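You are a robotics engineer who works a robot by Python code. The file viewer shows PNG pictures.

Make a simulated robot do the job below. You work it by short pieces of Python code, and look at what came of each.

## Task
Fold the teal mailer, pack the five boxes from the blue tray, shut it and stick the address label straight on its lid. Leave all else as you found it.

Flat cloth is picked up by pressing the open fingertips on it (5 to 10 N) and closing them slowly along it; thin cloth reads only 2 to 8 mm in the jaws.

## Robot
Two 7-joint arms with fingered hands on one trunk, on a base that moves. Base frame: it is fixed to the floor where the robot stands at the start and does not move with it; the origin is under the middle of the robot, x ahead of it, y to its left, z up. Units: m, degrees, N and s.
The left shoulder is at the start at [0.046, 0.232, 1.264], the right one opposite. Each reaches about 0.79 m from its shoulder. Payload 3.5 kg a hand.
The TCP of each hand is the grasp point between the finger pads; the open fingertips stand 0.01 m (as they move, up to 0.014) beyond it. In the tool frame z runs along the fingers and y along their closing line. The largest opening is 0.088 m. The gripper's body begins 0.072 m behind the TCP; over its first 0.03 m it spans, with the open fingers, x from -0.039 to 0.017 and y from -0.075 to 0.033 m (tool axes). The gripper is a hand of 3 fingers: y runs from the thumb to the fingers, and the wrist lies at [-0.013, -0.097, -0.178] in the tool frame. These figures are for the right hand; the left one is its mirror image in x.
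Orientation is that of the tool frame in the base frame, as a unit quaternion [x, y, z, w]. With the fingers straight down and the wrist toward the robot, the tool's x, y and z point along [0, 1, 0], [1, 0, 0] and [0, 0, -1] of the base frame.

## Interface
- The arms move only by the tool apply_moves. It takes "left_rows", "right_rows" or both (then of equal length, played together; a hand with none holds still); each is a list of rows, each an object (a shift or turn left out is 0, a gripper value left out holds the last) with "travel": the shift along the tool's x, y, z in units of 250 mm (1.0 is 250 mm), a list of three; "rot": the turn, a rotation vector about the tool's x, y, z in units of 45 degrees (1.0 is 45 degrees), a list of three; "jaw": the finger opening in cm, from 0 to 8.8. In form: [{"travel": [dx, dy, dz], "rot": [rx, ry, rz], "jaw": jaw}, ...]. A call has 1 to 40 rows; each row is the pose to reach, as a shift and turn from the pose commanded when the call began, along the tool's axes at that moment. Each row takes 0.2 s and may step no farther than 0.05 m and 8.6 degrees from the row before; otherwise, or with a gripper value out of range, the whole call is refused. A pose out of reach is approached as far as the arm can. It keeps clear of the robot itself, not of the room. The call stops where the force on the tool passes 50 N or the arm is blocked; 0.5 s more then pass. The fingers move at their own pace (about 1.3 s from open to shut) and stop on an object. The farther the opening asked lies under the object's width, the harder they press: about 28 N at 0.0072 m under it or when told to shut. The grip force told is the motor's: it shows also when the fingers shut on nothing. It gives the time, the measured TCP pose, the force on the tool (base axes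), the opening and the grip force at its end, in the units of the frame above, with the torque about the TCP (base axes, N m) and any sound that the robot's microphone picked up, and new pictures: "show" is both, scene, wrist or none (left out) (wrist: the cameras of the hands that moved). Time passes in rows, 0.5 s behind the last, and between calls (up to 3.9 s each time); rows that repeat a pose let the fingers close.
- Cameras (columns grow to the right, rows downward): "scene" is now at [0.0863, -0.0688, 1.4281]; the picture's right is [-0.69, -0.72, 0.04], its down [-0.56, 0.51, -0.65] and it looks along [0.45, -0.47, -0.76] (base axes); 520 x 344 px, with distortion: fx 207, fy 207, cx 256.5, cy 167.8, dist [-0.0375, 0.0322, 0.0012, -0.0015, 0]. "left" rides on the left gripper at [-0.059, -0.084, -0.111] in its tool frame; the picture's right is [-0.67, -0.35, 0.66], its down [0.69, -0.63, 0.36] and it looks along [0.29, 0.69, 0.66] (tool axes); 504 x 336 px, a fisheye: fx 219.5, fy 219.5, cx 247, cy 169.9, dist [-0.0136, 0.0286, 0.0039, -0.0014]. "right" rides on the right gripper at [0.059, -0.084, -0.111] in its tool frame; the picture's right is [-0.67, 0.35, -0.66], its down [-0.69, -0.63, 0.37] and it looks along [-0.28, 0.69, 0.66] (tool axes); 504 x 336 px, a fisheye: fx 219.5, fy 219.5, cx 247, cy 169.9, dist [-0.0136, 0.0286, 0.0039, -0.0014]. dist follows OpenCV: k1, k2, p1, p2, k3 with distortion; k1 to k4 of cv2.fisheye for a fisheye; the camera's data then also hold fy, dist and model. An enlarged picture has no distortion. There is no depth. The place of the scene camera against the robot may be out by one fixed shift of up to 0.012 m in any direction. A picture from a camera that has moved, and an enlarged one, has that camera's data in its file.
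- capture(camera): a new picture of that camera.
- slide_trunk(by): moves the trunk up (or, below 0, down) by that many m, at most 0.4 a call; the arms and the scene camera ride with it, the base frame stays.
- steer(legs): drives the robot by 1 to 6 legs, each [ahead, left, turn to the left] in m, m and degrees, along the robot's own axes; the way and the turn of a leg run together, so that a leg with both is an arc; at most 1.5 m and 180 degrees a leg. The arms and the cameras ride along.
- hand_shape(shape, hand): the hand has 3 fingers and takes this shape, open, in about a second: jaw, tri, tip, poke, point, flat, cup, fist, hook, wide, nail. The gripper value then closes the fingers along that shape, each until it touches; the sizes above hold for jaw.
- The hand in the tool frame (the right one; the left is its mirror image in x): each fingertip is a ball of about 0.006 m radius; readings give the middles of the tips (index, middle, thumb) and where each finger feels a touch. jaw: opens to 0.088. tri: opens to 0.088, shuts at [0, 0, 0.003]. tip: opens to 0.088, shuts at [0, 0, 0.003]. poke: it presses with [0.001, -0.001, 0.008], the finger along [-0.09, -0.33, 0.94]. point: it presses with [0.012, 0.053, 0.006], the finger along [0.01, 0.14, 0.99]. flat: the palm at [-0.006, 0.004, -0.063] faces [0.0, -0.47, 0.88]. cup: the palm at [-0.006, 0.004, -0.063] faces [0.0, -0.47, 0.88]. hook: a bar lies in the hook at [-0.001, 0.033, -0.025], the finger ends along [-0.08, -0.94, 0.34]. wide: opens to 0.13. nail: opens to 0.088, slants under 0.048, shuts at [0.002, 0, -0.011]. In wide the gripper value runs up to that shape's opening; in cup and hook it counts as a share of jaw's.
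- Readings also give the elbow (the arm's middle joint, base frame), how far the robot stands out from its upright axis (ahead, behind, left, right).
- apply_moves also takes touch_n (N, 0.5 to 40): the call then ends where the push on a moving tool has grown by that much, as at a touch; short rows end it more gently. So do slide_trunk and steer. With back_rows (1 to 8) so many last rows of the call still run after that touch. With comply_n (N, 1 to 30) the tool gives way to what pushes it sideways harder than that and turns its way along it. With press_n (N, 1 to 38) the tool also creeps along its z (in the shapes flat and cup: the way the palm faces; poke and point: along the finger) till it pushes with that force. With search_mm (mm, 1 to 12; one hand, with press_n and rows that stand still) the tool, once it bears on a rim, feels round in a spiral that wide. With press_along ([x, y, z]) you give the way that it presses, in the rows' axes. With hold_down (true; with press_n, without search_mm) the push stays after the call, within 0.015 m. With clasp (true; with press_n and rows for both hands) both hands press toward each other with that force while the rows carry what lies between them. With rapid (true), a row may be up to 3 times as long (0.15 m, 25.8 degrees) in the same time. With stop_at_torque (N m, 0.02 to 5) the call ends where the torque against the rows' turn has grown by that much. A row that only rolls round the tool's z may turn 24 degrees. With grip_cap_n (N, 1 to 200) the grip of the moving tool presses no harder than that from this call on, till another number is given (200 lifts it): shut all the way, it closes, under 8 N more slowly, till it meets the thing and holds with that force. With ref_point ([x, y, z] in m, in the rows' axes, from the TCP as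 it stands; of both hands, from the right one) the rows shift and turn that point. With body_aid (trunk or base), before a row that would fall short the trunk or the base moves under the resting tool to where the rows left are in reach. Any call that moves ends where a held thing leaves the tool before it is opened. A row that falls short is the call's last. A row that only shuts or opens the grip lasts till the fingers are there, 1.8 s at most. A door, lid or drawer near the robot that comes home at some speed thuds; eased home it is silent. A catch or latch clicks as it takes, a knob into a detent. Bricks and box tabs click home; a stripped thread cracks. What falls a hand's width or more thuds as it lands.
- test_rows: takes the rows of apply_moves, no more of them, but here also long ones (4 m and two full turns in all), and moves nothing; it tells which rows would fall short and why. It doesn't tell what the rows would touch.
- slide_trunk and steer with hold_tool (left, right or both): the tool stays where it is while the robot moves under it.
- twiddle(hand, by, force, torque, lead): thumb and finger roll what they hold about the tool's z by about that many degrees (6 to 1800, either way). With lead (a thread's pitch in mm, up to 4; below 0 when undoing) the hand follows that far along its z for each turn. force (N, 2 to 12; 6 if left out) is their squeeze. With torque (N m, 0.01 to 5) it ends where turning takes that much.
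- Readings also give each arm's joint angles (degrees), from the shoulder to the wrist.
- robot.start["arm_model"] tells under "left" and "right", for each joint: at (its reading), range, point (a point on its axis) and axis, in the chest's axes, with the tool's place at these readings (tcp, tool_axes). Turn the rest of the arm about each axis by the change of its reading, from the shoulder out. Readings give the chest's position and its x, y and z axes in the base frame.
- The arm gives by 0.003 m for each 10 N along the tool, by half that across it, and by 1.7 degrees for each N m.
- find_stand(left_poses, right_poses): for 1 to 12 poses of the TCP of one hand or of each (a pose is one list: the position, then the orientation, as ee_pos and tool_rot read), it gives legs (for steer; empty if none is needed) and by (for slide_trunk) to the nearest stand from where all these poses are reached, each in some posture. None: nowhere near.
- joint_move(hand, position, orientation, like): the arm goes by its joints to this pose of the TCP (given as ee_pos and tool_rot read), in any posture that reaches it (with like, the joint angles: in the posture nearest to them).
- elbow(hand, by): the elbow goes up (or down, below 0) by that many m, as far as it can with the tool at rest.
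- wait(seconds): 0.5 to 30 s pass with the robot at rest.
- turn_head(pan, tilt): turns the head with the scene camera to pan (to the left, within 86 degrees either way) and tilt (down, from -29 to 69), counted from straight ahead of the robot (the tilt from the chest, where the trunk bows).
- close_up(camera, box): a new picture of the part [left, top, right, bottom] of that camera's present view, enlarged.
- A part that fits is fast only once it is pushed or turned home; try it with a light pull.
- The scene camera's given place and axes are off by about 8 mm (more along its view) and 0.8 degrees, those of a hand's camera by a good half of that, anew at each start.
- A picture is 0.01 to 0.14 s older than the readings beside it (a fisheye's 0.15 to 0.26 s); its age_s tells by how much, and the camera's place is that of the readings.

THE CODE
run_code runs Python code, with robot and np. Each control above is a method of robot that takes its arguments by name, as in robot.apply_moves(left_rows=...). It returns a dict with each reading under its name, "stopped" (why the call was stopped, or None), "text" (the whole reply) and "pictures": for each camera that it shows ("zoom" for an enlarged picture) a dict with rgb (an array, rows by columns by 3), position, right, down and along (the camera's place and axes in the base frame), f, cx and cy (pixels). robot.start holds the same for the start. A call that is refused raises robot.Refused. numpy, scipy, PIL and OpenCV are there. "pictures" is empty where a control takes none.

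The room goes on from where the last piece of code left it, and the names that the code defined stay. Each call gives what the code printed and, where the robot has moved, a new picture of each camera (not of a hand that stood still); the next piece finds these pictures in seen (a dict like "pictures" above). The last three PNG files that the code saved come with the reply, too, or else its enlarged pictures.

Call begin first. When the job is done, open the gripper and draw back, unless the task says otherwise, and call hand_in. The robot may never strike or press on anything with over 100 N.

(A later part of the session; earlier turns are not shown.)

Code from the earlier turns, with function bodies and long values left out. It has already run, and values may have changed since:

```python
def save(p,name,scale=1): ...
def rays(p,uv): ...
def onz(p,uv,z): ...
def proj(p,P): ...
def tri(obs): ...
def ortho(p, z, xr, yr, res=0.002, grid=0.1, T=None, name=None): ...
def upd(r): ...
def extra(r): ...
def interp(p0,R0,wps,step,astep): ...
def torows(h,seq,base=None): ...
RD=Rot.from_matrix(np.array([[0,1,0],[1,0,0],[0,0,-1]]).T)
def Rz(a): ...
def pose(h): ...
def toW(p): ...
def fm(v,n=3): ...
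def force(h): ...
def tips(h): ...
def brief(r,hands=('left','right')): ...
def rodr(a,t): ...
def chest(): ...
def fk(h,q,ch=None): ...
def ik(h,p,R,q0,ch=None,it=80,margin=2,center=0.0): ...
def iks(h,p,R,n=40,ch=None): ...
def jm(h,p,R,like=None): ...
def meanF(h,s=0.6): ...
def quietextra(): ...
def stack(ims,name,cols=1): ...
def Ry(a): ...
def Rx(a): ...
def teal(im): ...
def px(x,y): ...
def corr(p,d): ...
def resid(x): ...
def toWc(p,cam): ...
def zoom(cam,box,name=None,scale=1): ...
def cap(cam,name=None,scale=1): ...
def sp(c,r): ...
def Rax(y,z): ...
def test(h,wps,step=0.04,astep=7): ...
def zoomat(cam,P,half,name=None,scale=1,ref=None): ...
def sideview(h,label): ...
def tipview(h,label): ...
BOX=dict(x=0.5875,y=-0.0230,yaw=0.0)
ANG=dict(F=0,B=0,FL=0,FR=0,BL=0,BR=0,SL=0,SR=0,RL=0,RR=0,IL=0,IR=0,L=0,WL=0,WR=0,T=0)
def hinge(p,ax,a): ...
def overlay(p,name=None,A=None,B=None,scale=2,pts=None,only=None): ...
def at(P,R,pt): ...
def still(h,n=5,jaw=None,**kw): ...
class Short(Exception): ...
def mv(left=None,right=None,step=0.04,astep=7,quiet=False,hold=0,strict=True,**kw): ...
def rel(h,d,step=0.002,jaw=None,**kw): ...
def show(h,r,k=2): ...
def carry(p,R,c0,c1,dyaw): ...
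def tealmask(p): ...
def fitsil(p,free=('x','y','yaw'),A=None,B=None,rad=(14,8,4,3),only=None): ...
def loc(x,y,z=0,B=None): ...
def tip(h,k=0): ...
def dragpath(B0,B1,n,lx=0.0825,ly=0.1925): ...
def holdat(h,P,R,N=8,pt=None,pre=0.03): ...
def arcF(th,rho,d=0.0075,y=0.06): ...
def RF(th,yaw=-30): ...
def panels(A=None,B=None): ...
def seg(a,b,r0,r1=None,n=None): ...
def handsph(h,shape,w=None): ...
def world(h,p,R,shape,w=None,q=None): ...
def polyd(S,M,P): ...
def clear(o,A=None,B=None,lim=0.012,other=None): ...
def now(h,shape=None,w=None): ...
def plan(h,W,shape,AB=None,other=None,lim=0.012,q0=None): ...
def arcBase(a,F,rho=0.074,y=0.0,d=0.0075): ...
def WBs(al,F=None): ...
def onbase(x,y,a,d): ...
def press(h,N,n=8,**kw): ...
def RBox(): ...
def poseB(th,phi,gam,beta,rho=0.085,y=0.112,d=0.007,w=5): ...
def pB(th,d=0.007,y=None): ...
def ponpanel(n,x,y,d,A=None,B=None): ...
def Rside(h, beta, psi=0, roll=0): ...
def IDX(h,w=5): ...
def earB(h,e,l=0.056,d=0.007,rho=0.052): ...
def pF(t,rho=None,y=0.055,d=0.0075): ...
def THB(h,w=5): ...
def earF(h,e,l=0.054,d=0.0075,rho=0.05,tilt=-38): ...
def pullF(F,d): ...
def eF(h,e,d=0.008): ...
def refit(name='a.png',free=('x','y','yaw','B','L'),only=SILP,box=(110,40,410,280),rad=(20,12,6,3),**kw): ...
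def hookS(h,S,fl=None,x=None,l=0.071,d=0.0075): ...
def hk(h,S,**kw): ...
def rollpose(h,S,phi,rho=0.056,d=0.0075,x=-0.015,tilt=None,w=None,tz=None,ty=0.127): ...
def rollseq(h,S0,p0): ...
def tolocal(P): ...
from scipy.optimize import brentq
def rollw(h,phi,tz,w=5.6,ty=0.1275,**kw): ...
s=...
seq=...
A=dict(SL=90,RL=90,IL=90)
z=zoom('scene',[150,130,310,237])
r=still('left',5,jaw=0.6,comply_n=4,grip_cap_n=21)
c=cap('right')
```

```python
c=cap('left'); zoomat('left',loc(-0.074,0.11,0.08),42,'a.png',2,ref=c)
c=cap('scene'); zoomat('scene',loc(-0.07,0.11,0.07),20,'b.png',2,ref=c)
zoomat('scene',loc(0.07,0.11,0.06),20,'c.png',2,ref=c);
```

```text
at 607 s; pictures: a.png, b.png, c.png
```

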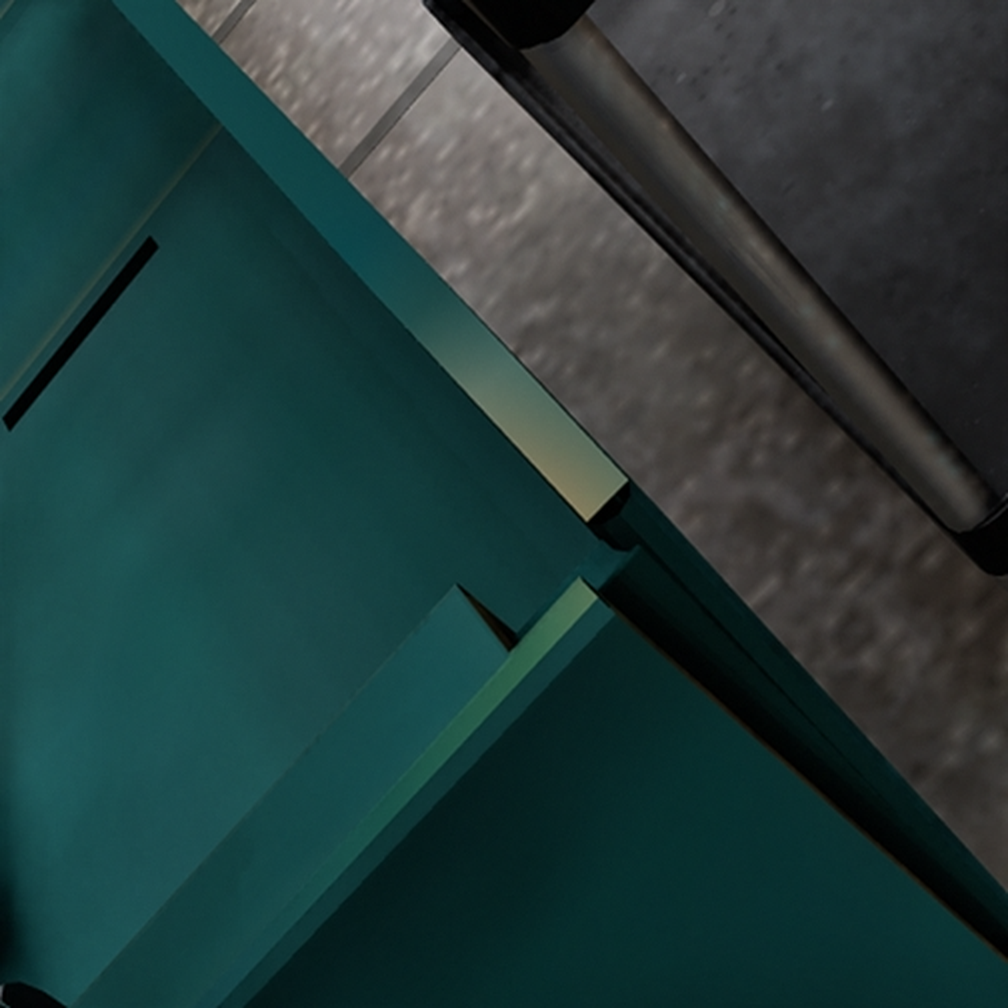

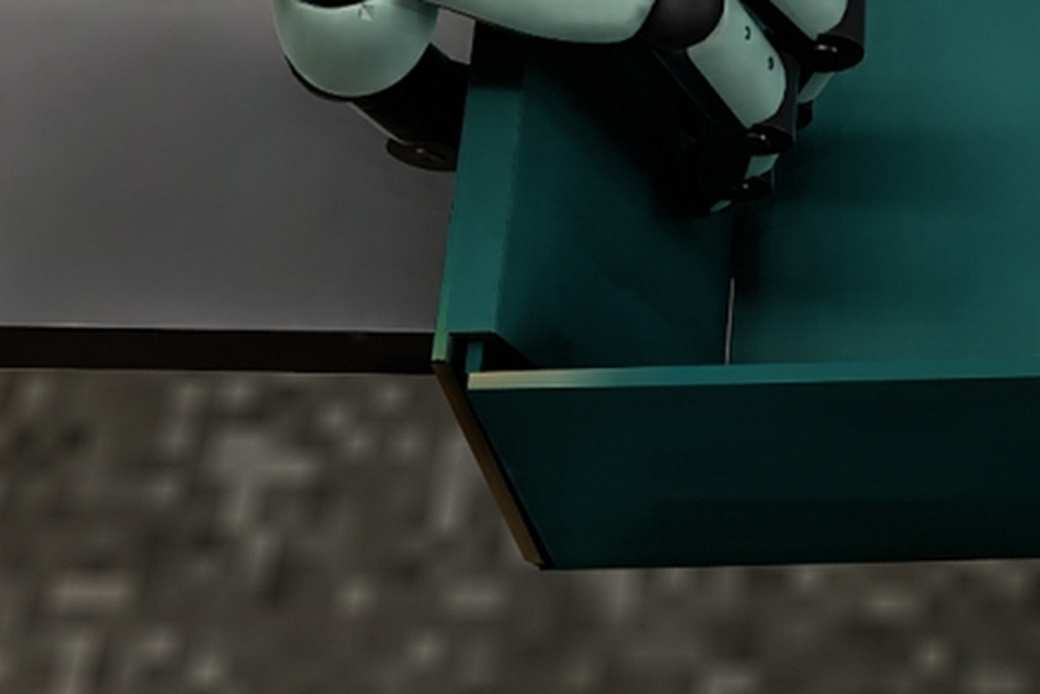

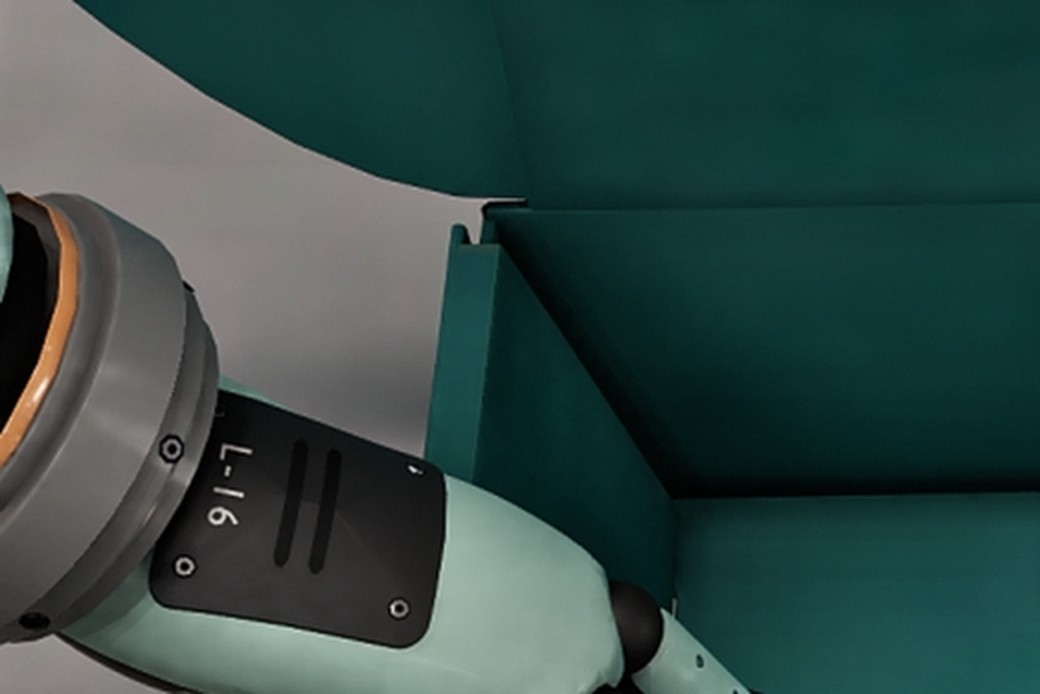

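```python
r=still('left',8,jaw=0,comply_n=3,grip_cap_n=200)
print(tolocal(tips('left')).round(4).tolist())
r=still('left',8,comply_n=3)
print(tolocal(tips('left')).round(4).tolist())
c=cap('right'); zoomat('right',loc(0,0.09,0.02),50,'b.png',2,ref=c);
```

```text
t 609.3 stopped: None
  left p [0.4182, 0.0393, 0.8105] y [0.05, -1.00, -0.01] z [0.00, 0.01, -1.00] F [1.6, 2.3, -0.3] T [0.03, -0.04, 0.13] w 0.0104 g 27.9 q [106, 47, -136, 105, 20, 12, 54] elb [0.34, 0.27, 1.24]
   >> left_mean force: [2.46, 0.89, -0.16]
   >> left_touch: [[-0.0113, 0.0048, 0.0019], [0.0092, 0.0051, 0.0002], [-0.0015, -0.004, 0.0013]]
   >> right_mean force: [-1.24, -0.33, 13.51]
   >> right_still pressing with: 13
   >> right_touch: [[0.0094, 0.0301, 0.0087], [-0.007, 0.0294, 0.0089], [0.0031, -0.0351, 0.0099]]
[[-0.0269, 0.1077, 0.0272], [-0.0067, 0.1066, 0.0293], [-0.0184, 0.1232, 0.0302]]
t 611.1 stopped: None
  left p [0.4182, 0.0393, 0.8105] y [0.05, -1.00, -0.01] z [0.00, 0.01, -1.00] F [1.2, 2.1, -0.2] T [0.00, -0.03, 0.12] w 0.0104 g 28.1 q [106, 47, -136, 105, 20, 12, 54] elb [0.34, 0.27, 1.23]
   >> left_mean force: [2.3, 1.28, 0.49]
   >> left_touch: [[-0.0107, 0.0045, 0.0023], [0.0087, 0.005, 0.0016], [-0.0017, -0.004, 0.0007]]
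   >> right_mean force: [-0.91, -0.3, 13.5]
   >> right_still pressing with: 13
   >> right_touch: [[0.0087, 0.0295, 0.0087], [-0.0071, 0.0288, 0.0094], [0.003, -0.0358, 0.0106]]
[[-0.0269, 0.1077, 0.0272], [-0.0067, 0.1066, 0.0293], [-0.0185, 0.1232, 0.0302]]
at 611 s; pictures: scene, left, b.png
```

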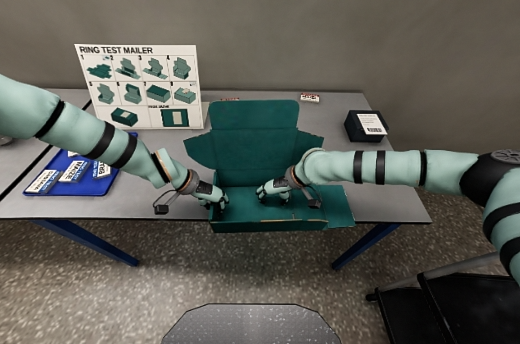

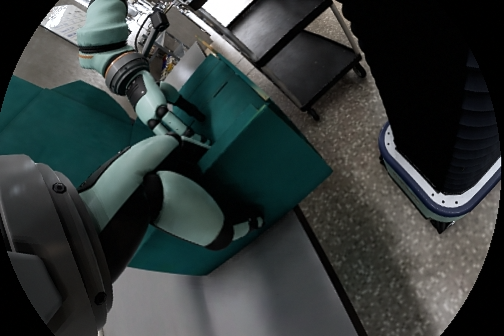

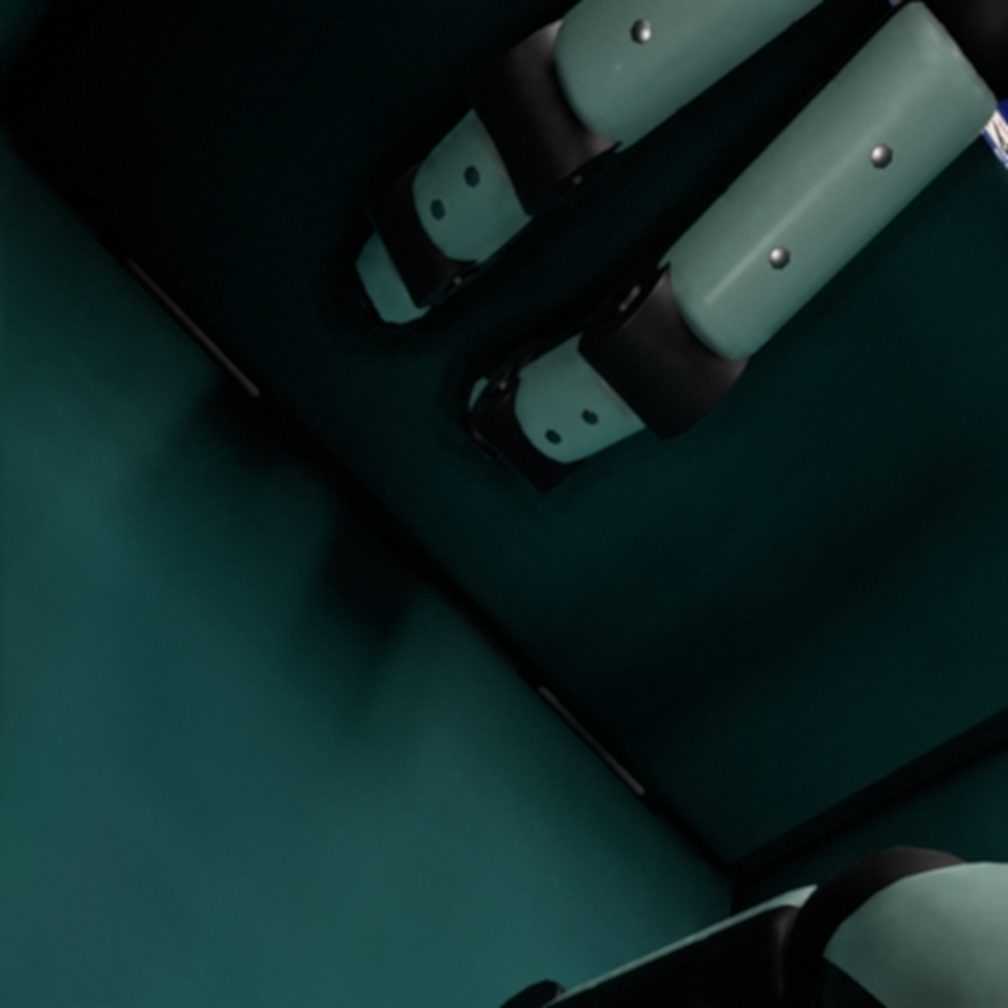

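```python
print(r['text'][-400:])
r=still('left',5,jaw=2.6)
c=cap('right'); zoomat('right',loc(0,0.09,0.02),50,'a.png',2,ref=c)
p,R=pose('left')
r=mv(left=[(p+[0,0,0.09],R),(p+[0,0.1,0.12],R)],step=0.015)
ANG.update(SL=90,RL=90,IL=90,FL=90,BL=90)
z=refit(None,only=('SR','IR','L','T','WL','WR'),rad=(12,8,5,3))
c=cap('scene'); z=zoomat('scene',loc(0,0.1,0.04),36,None,ref=c); save(z,'b.png',2)
c=cap('right'); z=zoomat('right',loc(0,0.09,0.02),50,ref=c); overlay(z,'c.png',pts=[loc(x,y,0.002) for x in(-0.0565,-0.0245,0.0245,0.0565) for y in(0.110,0.1145)],only=('base','IL'))
```

```text
.6]
right_elbow: [0.1074, -0.5483, 1.0921]
left joints allow a turn about the tool's z of: [170.0, -120.0]
trunk travel left (down, up): [-0.235, 0.219]
robot x, y, heading: [-0.037, -0.0678, -24.4]
stands out: [0.51, 0.264, 0.413, 0.451]
chest position: [-0.0221, -0.0696, 1.159]
chest axes: [[0.9019, -0.412, -0.13], [0.4155, 0.9096, -0.0005], [0.1184, -0.0536, 0.9915]]
head pan, tilt: [0.0, 45.1]
t 613.1 stopped: None
  left p [0.4168, 0.0386, 0.8100] y [0.05, -1.00, -0.01] z [0.00, 0.01, -1.00] F [-0.5, 0.3, 0.1] T [0.01, 0.02, 0.02] w 0.0248 g 0.0 q [106, 47, -136, 106, 20, 12, 54] elb [0.34, 0.27, 1.23]
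   >> left_mean force: [0.59, 0.4, 0.21]
   >> right_mean force: [-0.35, -0.11, 13.56]
   >> right_still pressing with: 13
   >> right_touch: [[0.009, 0.0303, 0.0092], [-0.0076, 0.0289, 0.0091], [0.0032, -0.0349, 0.0099]]
   >> heard: click, click
t 616.1 stopped: None
  left p [0.4167, 0.1387, 0.9295] y [0.05, -1.00, -0.01] z [0.00, 0.01, -1.00] F [-0.7, 0.0, 0.8] T [-0.03, 0.01, -0.03] w 0.0248 g 0.0 q [127, 68, -148, 113, -11, 32, 70] elb [0.26, 0.34, 1.32]
   >> right_still pressing with: 13
   >> right_touch: [[0.0083, 0.0304, 0.0092], [-0.0068, 0.0287, 0.0105], [0.003, -0.0347, 0.0102]]
fit {'x': 0.4392, 'y': -0.0765, 'yaw': 2.9417, 'B': 84.5393, 'L': 1.9659} n 174 med 0.46
at 616 s; pictures: scene, left, a.png, b.png, c.png
```

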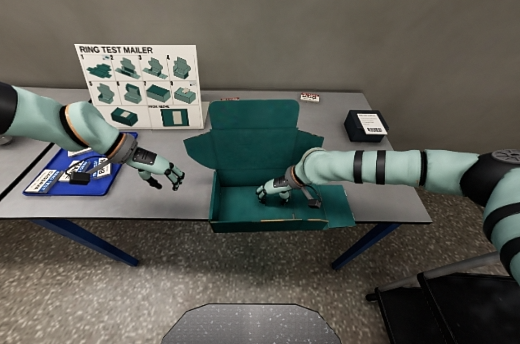

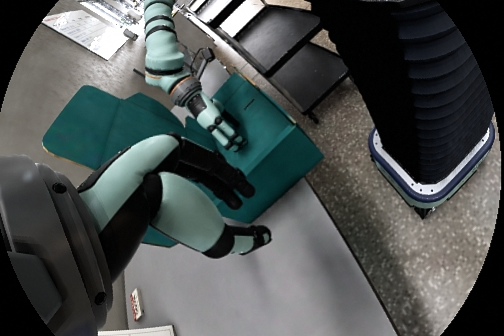

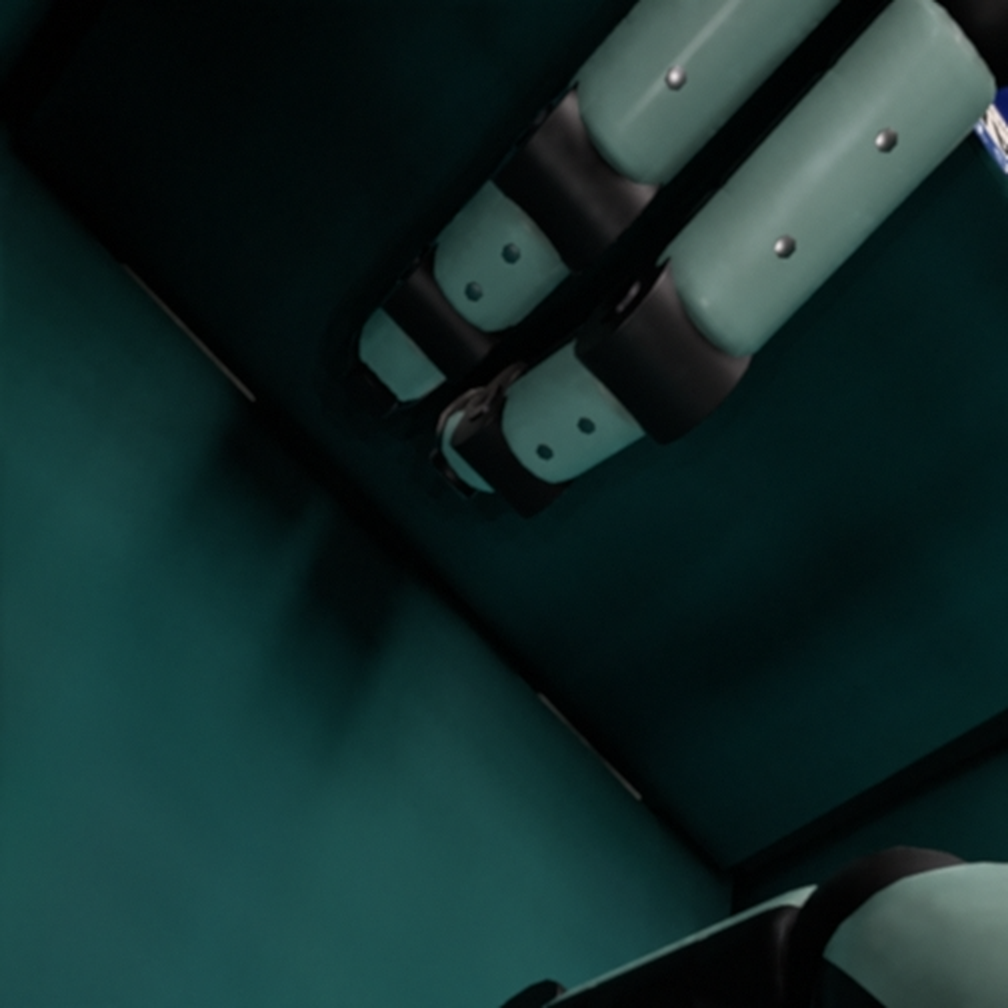

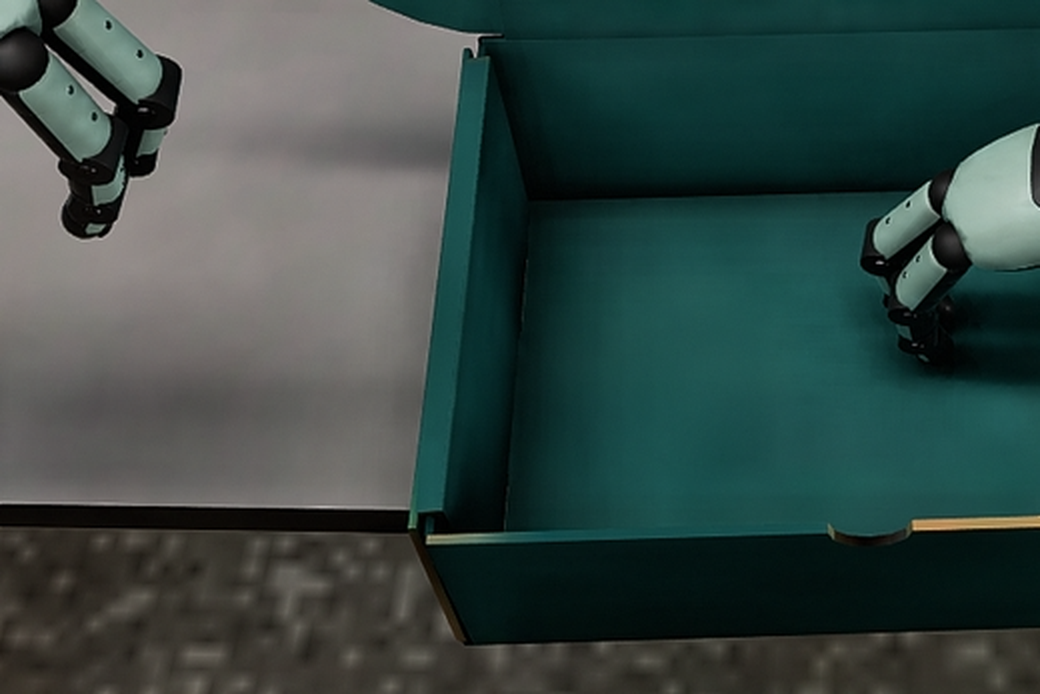

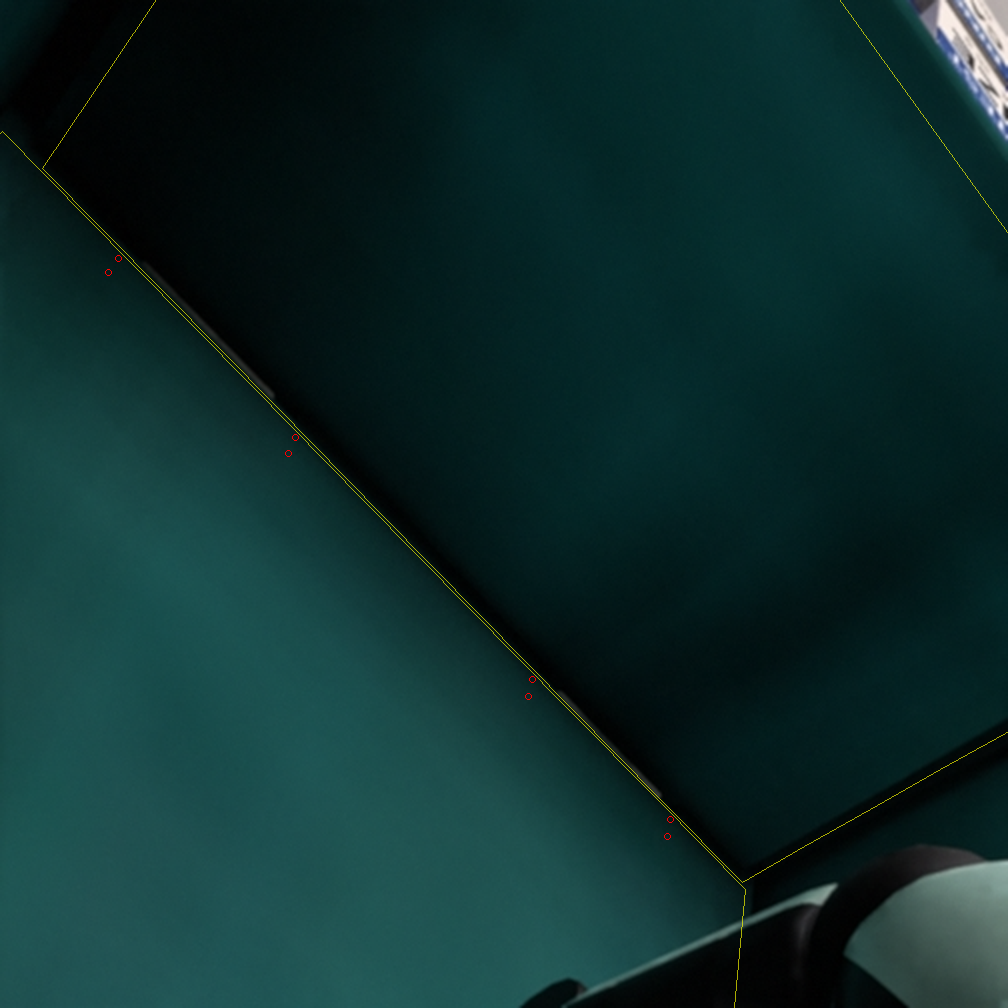

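```python
r=upd(robot.elbow(hand='left',by=-0.2)); brief(r,('left',))
p,R=pose('right')
W=[(p+[0,0,0.095],R,5),(np.array([0.40,-0.33,0.92]),Rz(50)*RD,5)]
plan('right',W,'jaw'); r=mv(right=W,step=0.02)
Rp=RBox()*Rz(-90)*Ry(-8)*RD; Pp=loc(-0.01,0.115,0.06)
W=[(Pp+[0,0.005,0.06],Rp,3.2),(Pp,Rp,3.2)]
plan('left',W,'jaw'); t=test('left',W); assert 'every row' in t,t
r=mv(left=W[:1],step=0.02,quiet=True); r=mv(left=W[1:],step=0.008,touch_n=3,quiet=True)
r=still('left',2,jaw=0,grip_cap_n=12)
p,R=pose('left'); c0=np.array([BOX['x'],BOX['y'],p[2]])
B1=dict(x=0.441,y=-0.065,yaw=-2.0)
r=mv(left=[carry(p,R,c0,[B1['x'],B1['y'],p[2]],B1['yaw']-BOX['yaw'])],step=0.003,astep=0.7,hold=1,quiet=True)
r=still('left',2,jaw=3.2,grip_cap_n=200)
BOX.update(B1); refit(only=('SR','IR','L','T','WL','WR'));
```

```text
t 618.2 stopped: None
  left p [0.4172, 0.1394, 0.9303] y [0.05, -1.00, -0.01] z [0.00, 0.01, -1.00] F [0.0, 0.7, 0.4] T [0.01, 0.02, 0.00] w 0.0247 g 0.0 q [51, 75, -46, 113, -93, 72, 114] elb [0.21, 0.43, 1.12]
   >> right_still pressing with: 13
   >> right_touch: [[0.0077, 0.0315, 0.0092], [-0.0069, 0.029, 0.0098], [0.0015, -0.0361, 0.0091]]
0 [0.452, -0.129, 0.886] e0.000 [81, 54, -84, 105, 108, -45, -11] elb [0.32, -0.47, 1.15] 
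1 [0.400, -0.330, 0.920] e0.000 [69, 96, -80, 128, 95, -34, 7] elb [0.16, -0.59, 1.22] 
t 622.0 stopped: None
  right p [0.3997, -0.3333, 0.9152] y [0.64, 0.77, -0.00] z [-0.01, 0.00, -1.00] F [-0.5, 0.2, 0.1] T [0.01, -0.00, 0.00] w 0.0502 g 0.0 q [76, 96, -89, 128, 95, -32, 7] elb [0.16, -0.59, 1.22]
0 [0.423, 0.043, 0.900] e0.000 [52, 61, -51, 111, -98, 62, 124] elb [0.25, 0.39, 1.07] 
1 [0.423, 0.038, 0.840] e0.000 [49, 56, -55, 106, -100, 57, 120] elb [0.25, 0.38, 1.04] index/IL:10 middle/IL:11 thumb/SL:11
t 628.8 stopped: None
  left p [0.4240, 0.0381, 0.8400] y [0.05, -0.99, 0.14] z [0.01, -0.14, -0.99] F [-0.1, -0.0, -0.3] T [0.00, -0.03, 0.02] w 0.0027 g 12.0 q [47, 56, -53, 106, -101, 58, 120] elb [0.24, 0.38, 1.04]
   >> left_mean force: [0.06, -0.12, 0.29]
   >> left_touch: [[-0.0063, 0.0034, 0.0041], [0.0104, 0.0034, 0.0018], [0.0003, -0.0076, 0.0031]]
   >> right_mean force: [-0.06, -0.06, -0.15]
t 632.4 stopped: None
  left p [0.4360, 0.0510, 0.8387] y [-0.02, -0.99, 0.14] z [-0.00, -0.14, -0.99] F [-0.4, -0.8, 0.5] T [0.01, -0.00, -0.02] w 0.0308 g 0.2 q [49, 56, -53, 101, -96, 63, 108] elb [0.25, 0.37, 1.04]
   >> left_mean force: [-0.1, -0.34, 0.37]
   >> right_mean force: [0.01, 0.06, -0.06]
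fit {'x': 0.4441, 'y': -0.0644, 'yaw': -1.3778, 'B': 85.505, 'L': 0.5862} n 157 med 0.39
at 632 s; pictures: scene, right, left, a.png
```

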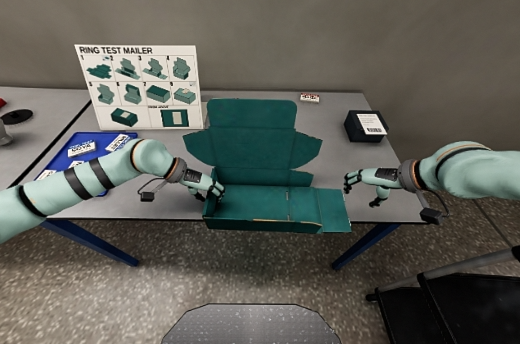

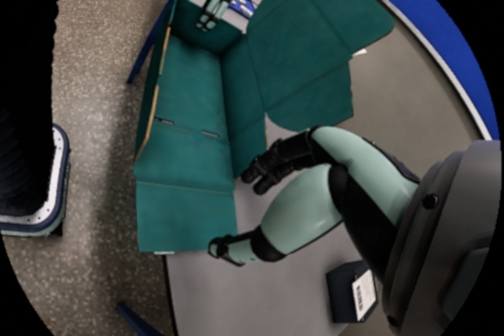

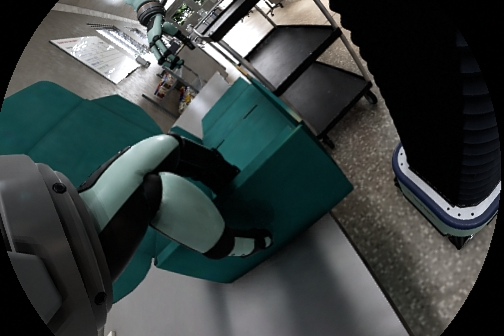

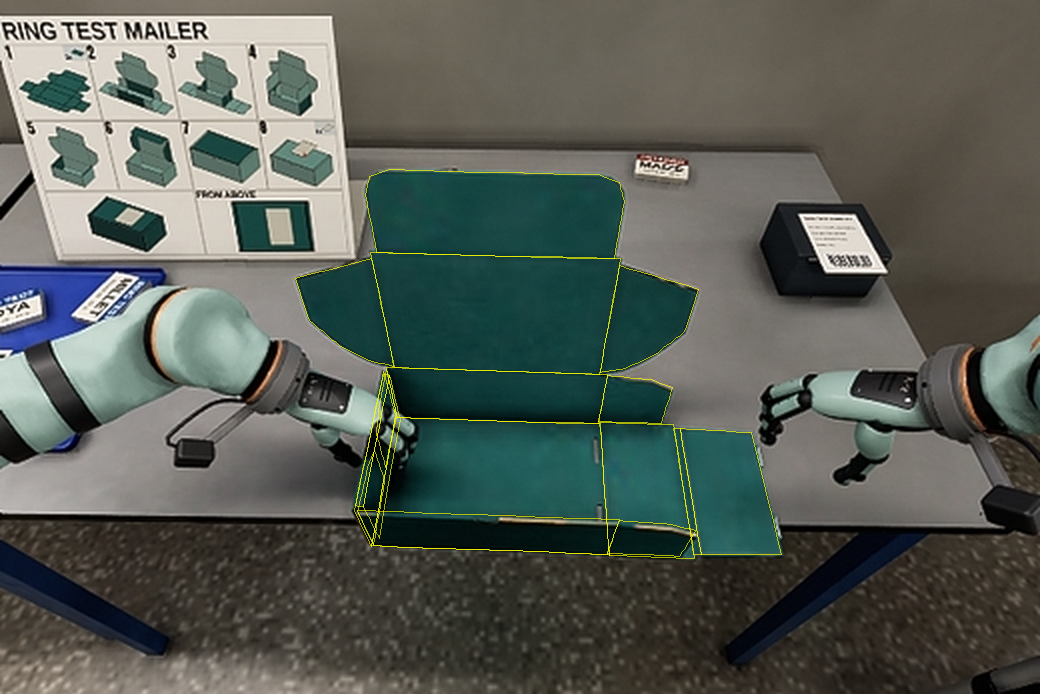

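```python
ANG['F']=87
p,R=pose('left'); Rh=RBox()*Rz(-80)*RD
W=[(p+[0,0,0.05],R,3.2),(loc(0.008,0.05,0.11),Rh,5),(loc(0.008,0.05,0.016),Rh,5)]
plan('left',W,'jaw'); t=test('left',W); assert 'every row' in t,t
r=mv(left=W,step=0.02,hold=2,quiet=True)
r=mv(left=[(loc(0.008,0.05,0.005),Rh)],step=0.002,touch_n=3,quiet=True)
r=press('left',13)
refit(None,only=('SR','IR','L','T','WR'),rad=(8,5,3))
es=[0,20,45,70,90,110,125]
def eB(h,e,**kw): kw.setdefault('rho',0.04); return earB(h,e,**kw)
p1,R1,_=eB('right',0,d=0.018,l=0.06)
WBR=[(p1+[0,-0.07,0.05],R1,5),(p1+[0,-0.05,0.0],R1,5),(p1,R1,5)]+[eB('right',e) for e in es]
plan('right',WBR,'jaw',[(None,None)]*3+[(dict(BR=e),None) for e in es],other=now('left')); print(test('right',WBR))
```

```text
0 [0.436, 0.051, 0.889] e0.000 [53, 59, -52, 105, -94, 66, 113] elb [0.26, 0.38, 1.07] 
1 [0.453, -0.015, 0.890] e0.000 [64, 50, -60, 104, -113, 65, 142] elb [0.30, 0.33, 1.07] 
2 [0.453, -0.015, 0.796] e0.000 [57, 44, -64, 95, -115, 56, 137] elb [0.29, 0.32, 1.03] thumb/base:5 middle/base:5 index/base:6 thumb/table:7 middle/table:7 index/table:8
t 638.8 stopped: None
  left p [0.4521, -0.0162, 0.7937] y [0.15, -0.99, 0.01] z [0.00, -0.01, -1.00] F [-0.4, 1.1, 13.0] T [0.10, -0.03, 0.05] w 0.0484 g 0.1 q [54, 43, -62, 95, -117, 58, 135] elb [0.28, 0.31, 1.01]
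   >> left_mean force: [-0.18, 0.64, 11.67]
   >> left_still pressing with: 13
   >> left_touch: [[-0.0089, 0.0328, 0.0105], [0.0076, 0.0303, 0.0102], [-0.0033, -0.0351, 0.0094]]
   >> right_mean force: [0.13, 0.03, 0.05]
fit {'x': 0.4435, 'y': -0.0645, 'yaw': -1.2343, 'B': 86.158, 'L': -0.5346} n 134 med 0.42
0 [0.507, -0.322, 0.868] e0.000 [42, 73, -58, 92, 154, -27, -11] elb [0.19, -0.57, 1.09] 
1 [0.507, -0.302, 0.818] e0.000 [37, 65, -54, 86, 147, -27, -10] elb [0.19, -0.56, 1.04] 
2 [0.507, -0.252, 0.818] e0.000 [41, 62, -60, 91, 134, -18, -1] elb [0.21, -0.54, 1.04] index/BR:11
3 [0.496, -0.247, 0.818] e0.000 [40, 63, -60, 94, 131, -16, 2] elb [0.20, -0.55, 1.04] index/BR:0 middle/BR:2
4 [0.476, -0.245, 0.820] e0.000 [41, 67, -66, 101, 123, -6, 8] elb [0.20, -0.56, 1.06] index/BR:0 middle/BR:5
5 [0.454, -0.232, 0.821] e0.000 [55, 71, -87, 108, 120, 13, 8] elb [0.22, -0.56, 1.10] index/BR:1 middle/BR:7
6 [0.439, -0.210, 0.822] e0.000 [63, 69, -100, 115, 128, 30, -3] elb [0.24, -0.55, 1.11] index/BR:1 middle/BR:8
7 [0.433, -0.189, 0.823] e0.000 [66, 65, -104, 118, 134, 42, -12] elb [0.26, -0.53, 1.11] index/BR:1 middle/BR:9
8 [0.435, -0.167, 0.823] e0.000 [67, 60, -104, 120, 138, 53, -19] elb [0.27, -0.52, 1.10] index/BR:1 middle/BR:8 wrist/FR:10
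9 [0.440, -0.151, 0.822] e0.000 [67, 56, -103, 119, 140, 60, -23] elb [0.28, -0.50, 1.09] index/BR:1 wrist/FR:3 palm/FR:7 middle/BR:8
every row is in reach
right fingertips at the last pose, as now bent (base frame): [[0.365, -0.335, 0.824], [0.36, -0.341, 0.813], [0.316, -0.297, 0.82]]
at 639 s; pictures: scene, left, 514_zoom.png
```

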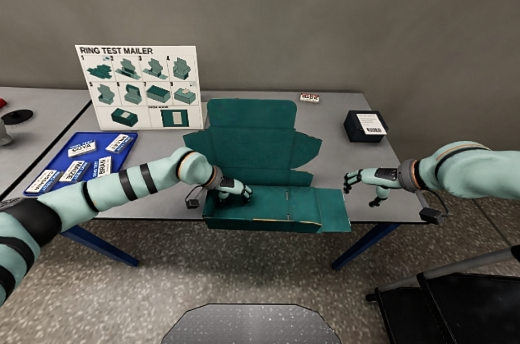

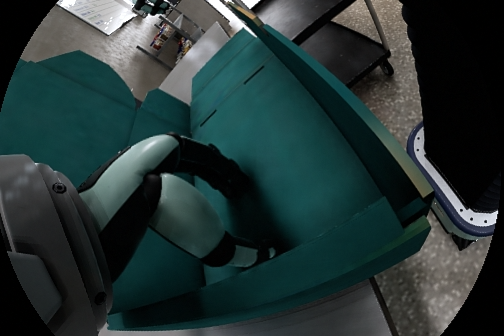

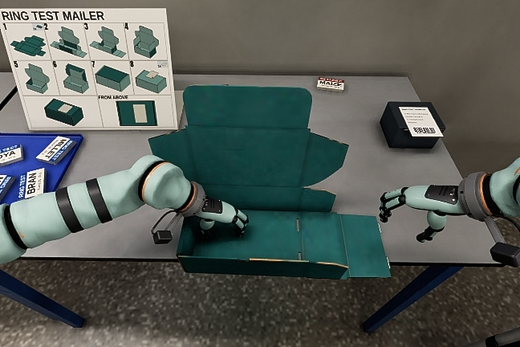

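```python
def eB(h,e,**kw): kw.setdefault('rho',np.interp(e,[30,90],[0.038,0.054])); return earB(h,e,**kw)
r=mv(right=WBR[:2],step=0.02,quiet=True); r=mv(right=WBR[2:3],step=0.008,touch_n=3,quiet=True); print(r['stopped'])
for al in([0,10,20,30,45],[60,75,90],[100,110,118,125]):
    r=mv(right=[eB('right',e) for e in al],step=0.005,astep=3,hold=4,touch_n=3,quiet=True)
    if r['stopped']: brief(r); break
    show('right',r,0)
z=zoom('scene',[230,140,370,233]); overlay(z,'a.png',A=dict(BR=al[-1]),pts=tips('right'))
if not r['stopped']:
    r=mv(right=[eB('right',e) for e in (110,95,80,68)],step=0.005,astep=3,hold=2,quiet=True)
    z=zoom('scene',[230,140,370,233]); overlay(z,'b.png',A=dict(BR=87),pts=tips('right'))
```

```text
None
[0.4850, -0.2259, 0.8236] F [1.31, -0.54, -0.34] Fo [0.06, -1.82, 13.37] [[0.008, 0.0267, 0.0063], None, None] [0.0043, 0.0299, 0.0028]
[0.4655, -0.1874, 0.8390] F [0.39, -0.99, -0.27] Fo [0.10, -2.04, 13.06] [[0.0084, 0.0328, 0.0103], None, None] [0.0049, 0.0312, 0.0031]
[0.4712, -0.1542, 0.8387] F [-0.35, -1.09, 0.01] Fo [0.24, -2.12, 13.13] [[0.008, 0.032, 0.0099], None, None] [0.005, 0.0293, 0.0032]
at 660 s; pictures: scene, right, a.png, b.png
```

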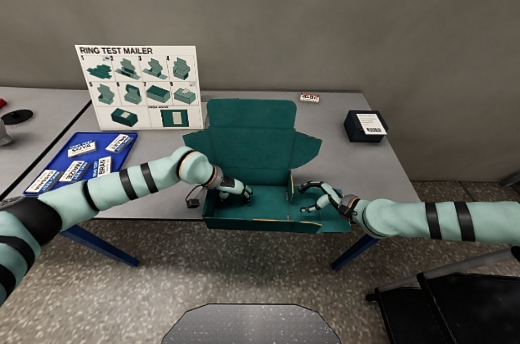

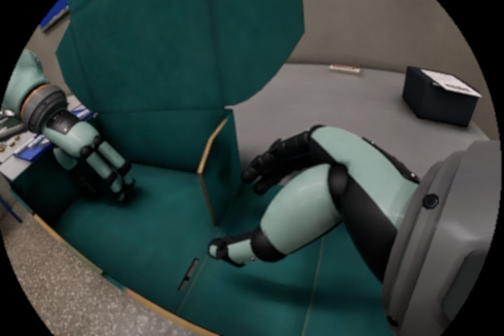

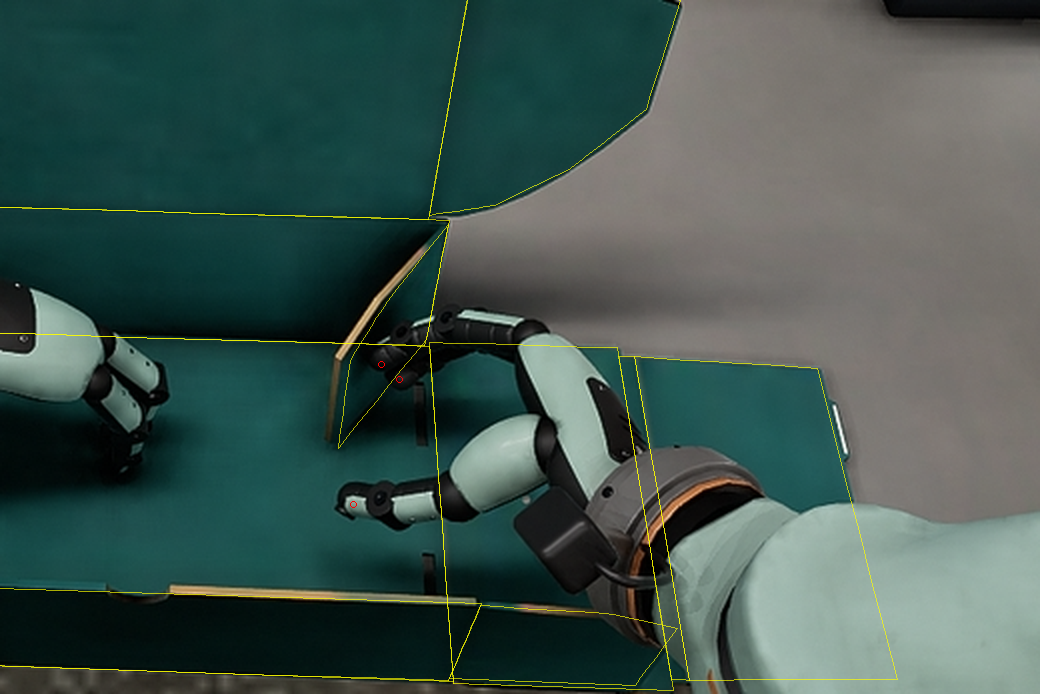

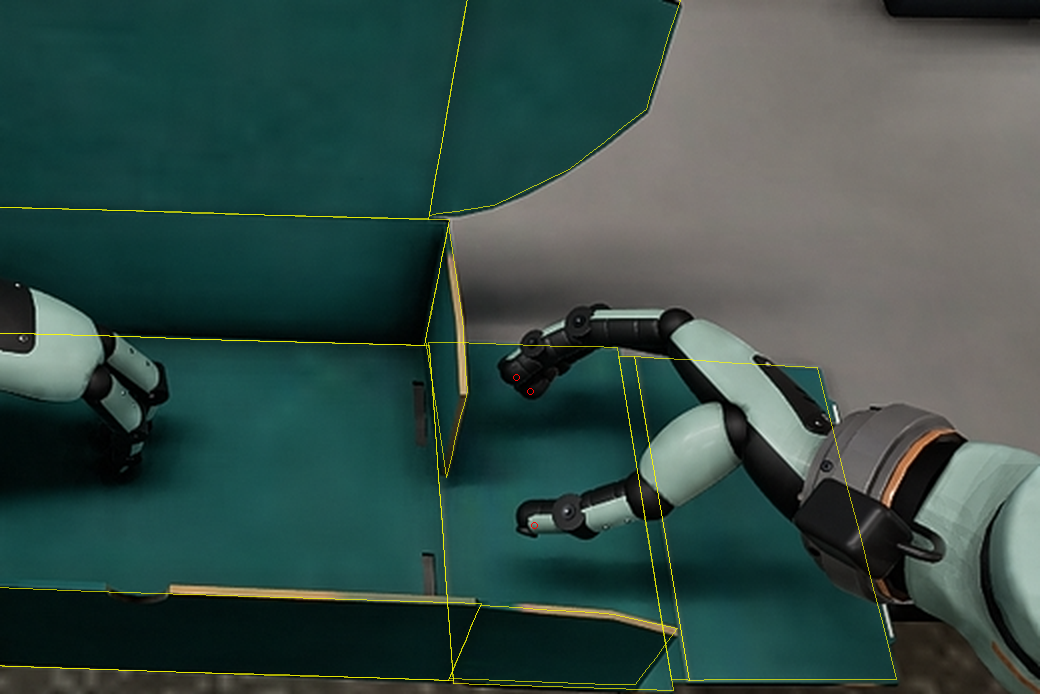

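```python
ANG['BR']=87
p,R=pose('right'); p1,R1,_=eF('right',0,d=0.018)
W=[(p+[0,-0.04,0.06],R,5),(p1+[-0.005,-0.01,0.078],R1,5),(p1,R1,5)]
es=[0,25,50,75,100,126]
plan('right',W+[eF('right',e) for e in es],'jaw',[(None,None)]*3+[(dict(FR=e),None) for e in es],other=now('left'))
t=test('right',W+[eF('right',e) for e in es]); assert 'every row' in t,t
r=mv(right=W[:2],step=0.02,quiet=True); r=mv(right=W[2:],step=0.008,touch_n=3,quiet=True); print(r['stopped'])
for al in([0,10,20,30],[40,50,60,75,90],[100,110,118,127]):
    if r['stopped']: break
    r=mv(right=[eF('right',e) for e in al],step=0.005,astep=3,hold=4,touch_n=3,quiet=True)
    if r['stopped']: brief(r); break
    show('right',r,2)
z=zoom('scene',[230,150,370,243]); overlay(z,'a.png',A=dict(FR=al[-1]),pts=tips('right'))
if not r['stopped']:
    r=mv(right=[eF('right',e) for e in (110,95,80,65)],step=0.005,astep=3,quiet=True)
    p,R=pose('right'); r=mv(right=[(p+[0,-0.03,0.05],R),(p+[0,-0.09,0.08],R)],step=0.015)
    z=zoom('scene',[230,150,370,243]); overlay(z,'b.png',A=dict(FR=86))
```

```text
0 [0.439, -0.253, 0.890] e0.000 [65, 83, -95, 122, 136, 18, -3] elb [0.20, -0.58, 1.16] 
1 [0.356, -0.234, 0.904] e0.000 [52, 82, -101, 142, 98, 64, -77] elb [0.18, -0.59, 1.13] 
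2 [0.361, -0.224, 0.826] e0.000 [44, 70, -99, 127, 91, 65, -74] elb [0.19, -0.57, 1.06] index/FR:4 thumb/FR:10
3 [0.371, -0.224, 0.826] e0.000 [44, 70, -97, 126, 92, 64, -72] elb [0.19, -0.57, 1.06] thumb/FR:1
4 [0.393, -0.220, 0.828] e0.000 [49, 71, -97, 120, 85, 49, -52] elb [0.20, -0.57, 1.08] thumb/FR:0
5 [0.412, -0.206, 0.829] e0.000 [54, 69, -97, 112, 69, 40, -29] elb [0.22, -0.56, 1.09] thumb/FR:1 middle/BR:12
6 [0.424, -0.184, 0.829] e0.000 [62, 65, -101, 104, 49, 40, -8] elb [0.25, -0.54, 1.10] thumb/FR:0
7 [0.425, -0.158, 0.830] e0.000 [69, 59, -106, 97, 34, 45, 6] elb [0.28, -0.51, 1.10] thumb/FR:1
8 [0.415, -0.133, 0.829] e0.000 [73, 53, -109, 91, 22, 52, 14] elb [0.31, -0.48, 1.10] thumb/FR:0
None
[0.3842, -0.2318, 0.8033] F [-1.52, 0.15, 0.17] Fo [0.61, -1.41, 13.18] [None, None, [-0.0022, -0.0271, 0.0068]] [0.0006, -0.0298, 0.0032]
[0.4194, -0.1884, 0.8087] F [-0.26, -0.70, -0.31] Fo [0.14, -1.17, 13.22] [None, None, [0.0008, -0.0267, 0.0061]] [-0.0002, -0.0303, 0.0013]
[0.4152, -0.1541, 0.8044] F [0.21, -0.67, 0.23] Fo [0.21, -1.70, 13.35] [None, None, [0.0029, -0.0278, 0.0063]] [-0.0001, -0.032, 0.0032]
t 681.7 stopped: None
  right p [0.4198, -0.2849, 0.9098] y [0.33, 0.63, 0.70] z [0.33, 0.62, -0.72] F [0.2, -0.6, 0.6] T [0.04, -0.01, 0.04] w 0.0502 g 0.1 q [78, 85, -116, 113, 43, 49, -0] elb [0.20, -0.57, 1.19]
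   >> left_still pressing with: 13
   >> left_touch: [[-0.0084, 0.032, 0.0102], [0.0058, 0.0296, 0.0094], [-0.0032, -0.0311, 0.0106]]
at 682 s; pictures: scene, right, a.png, b.png
```

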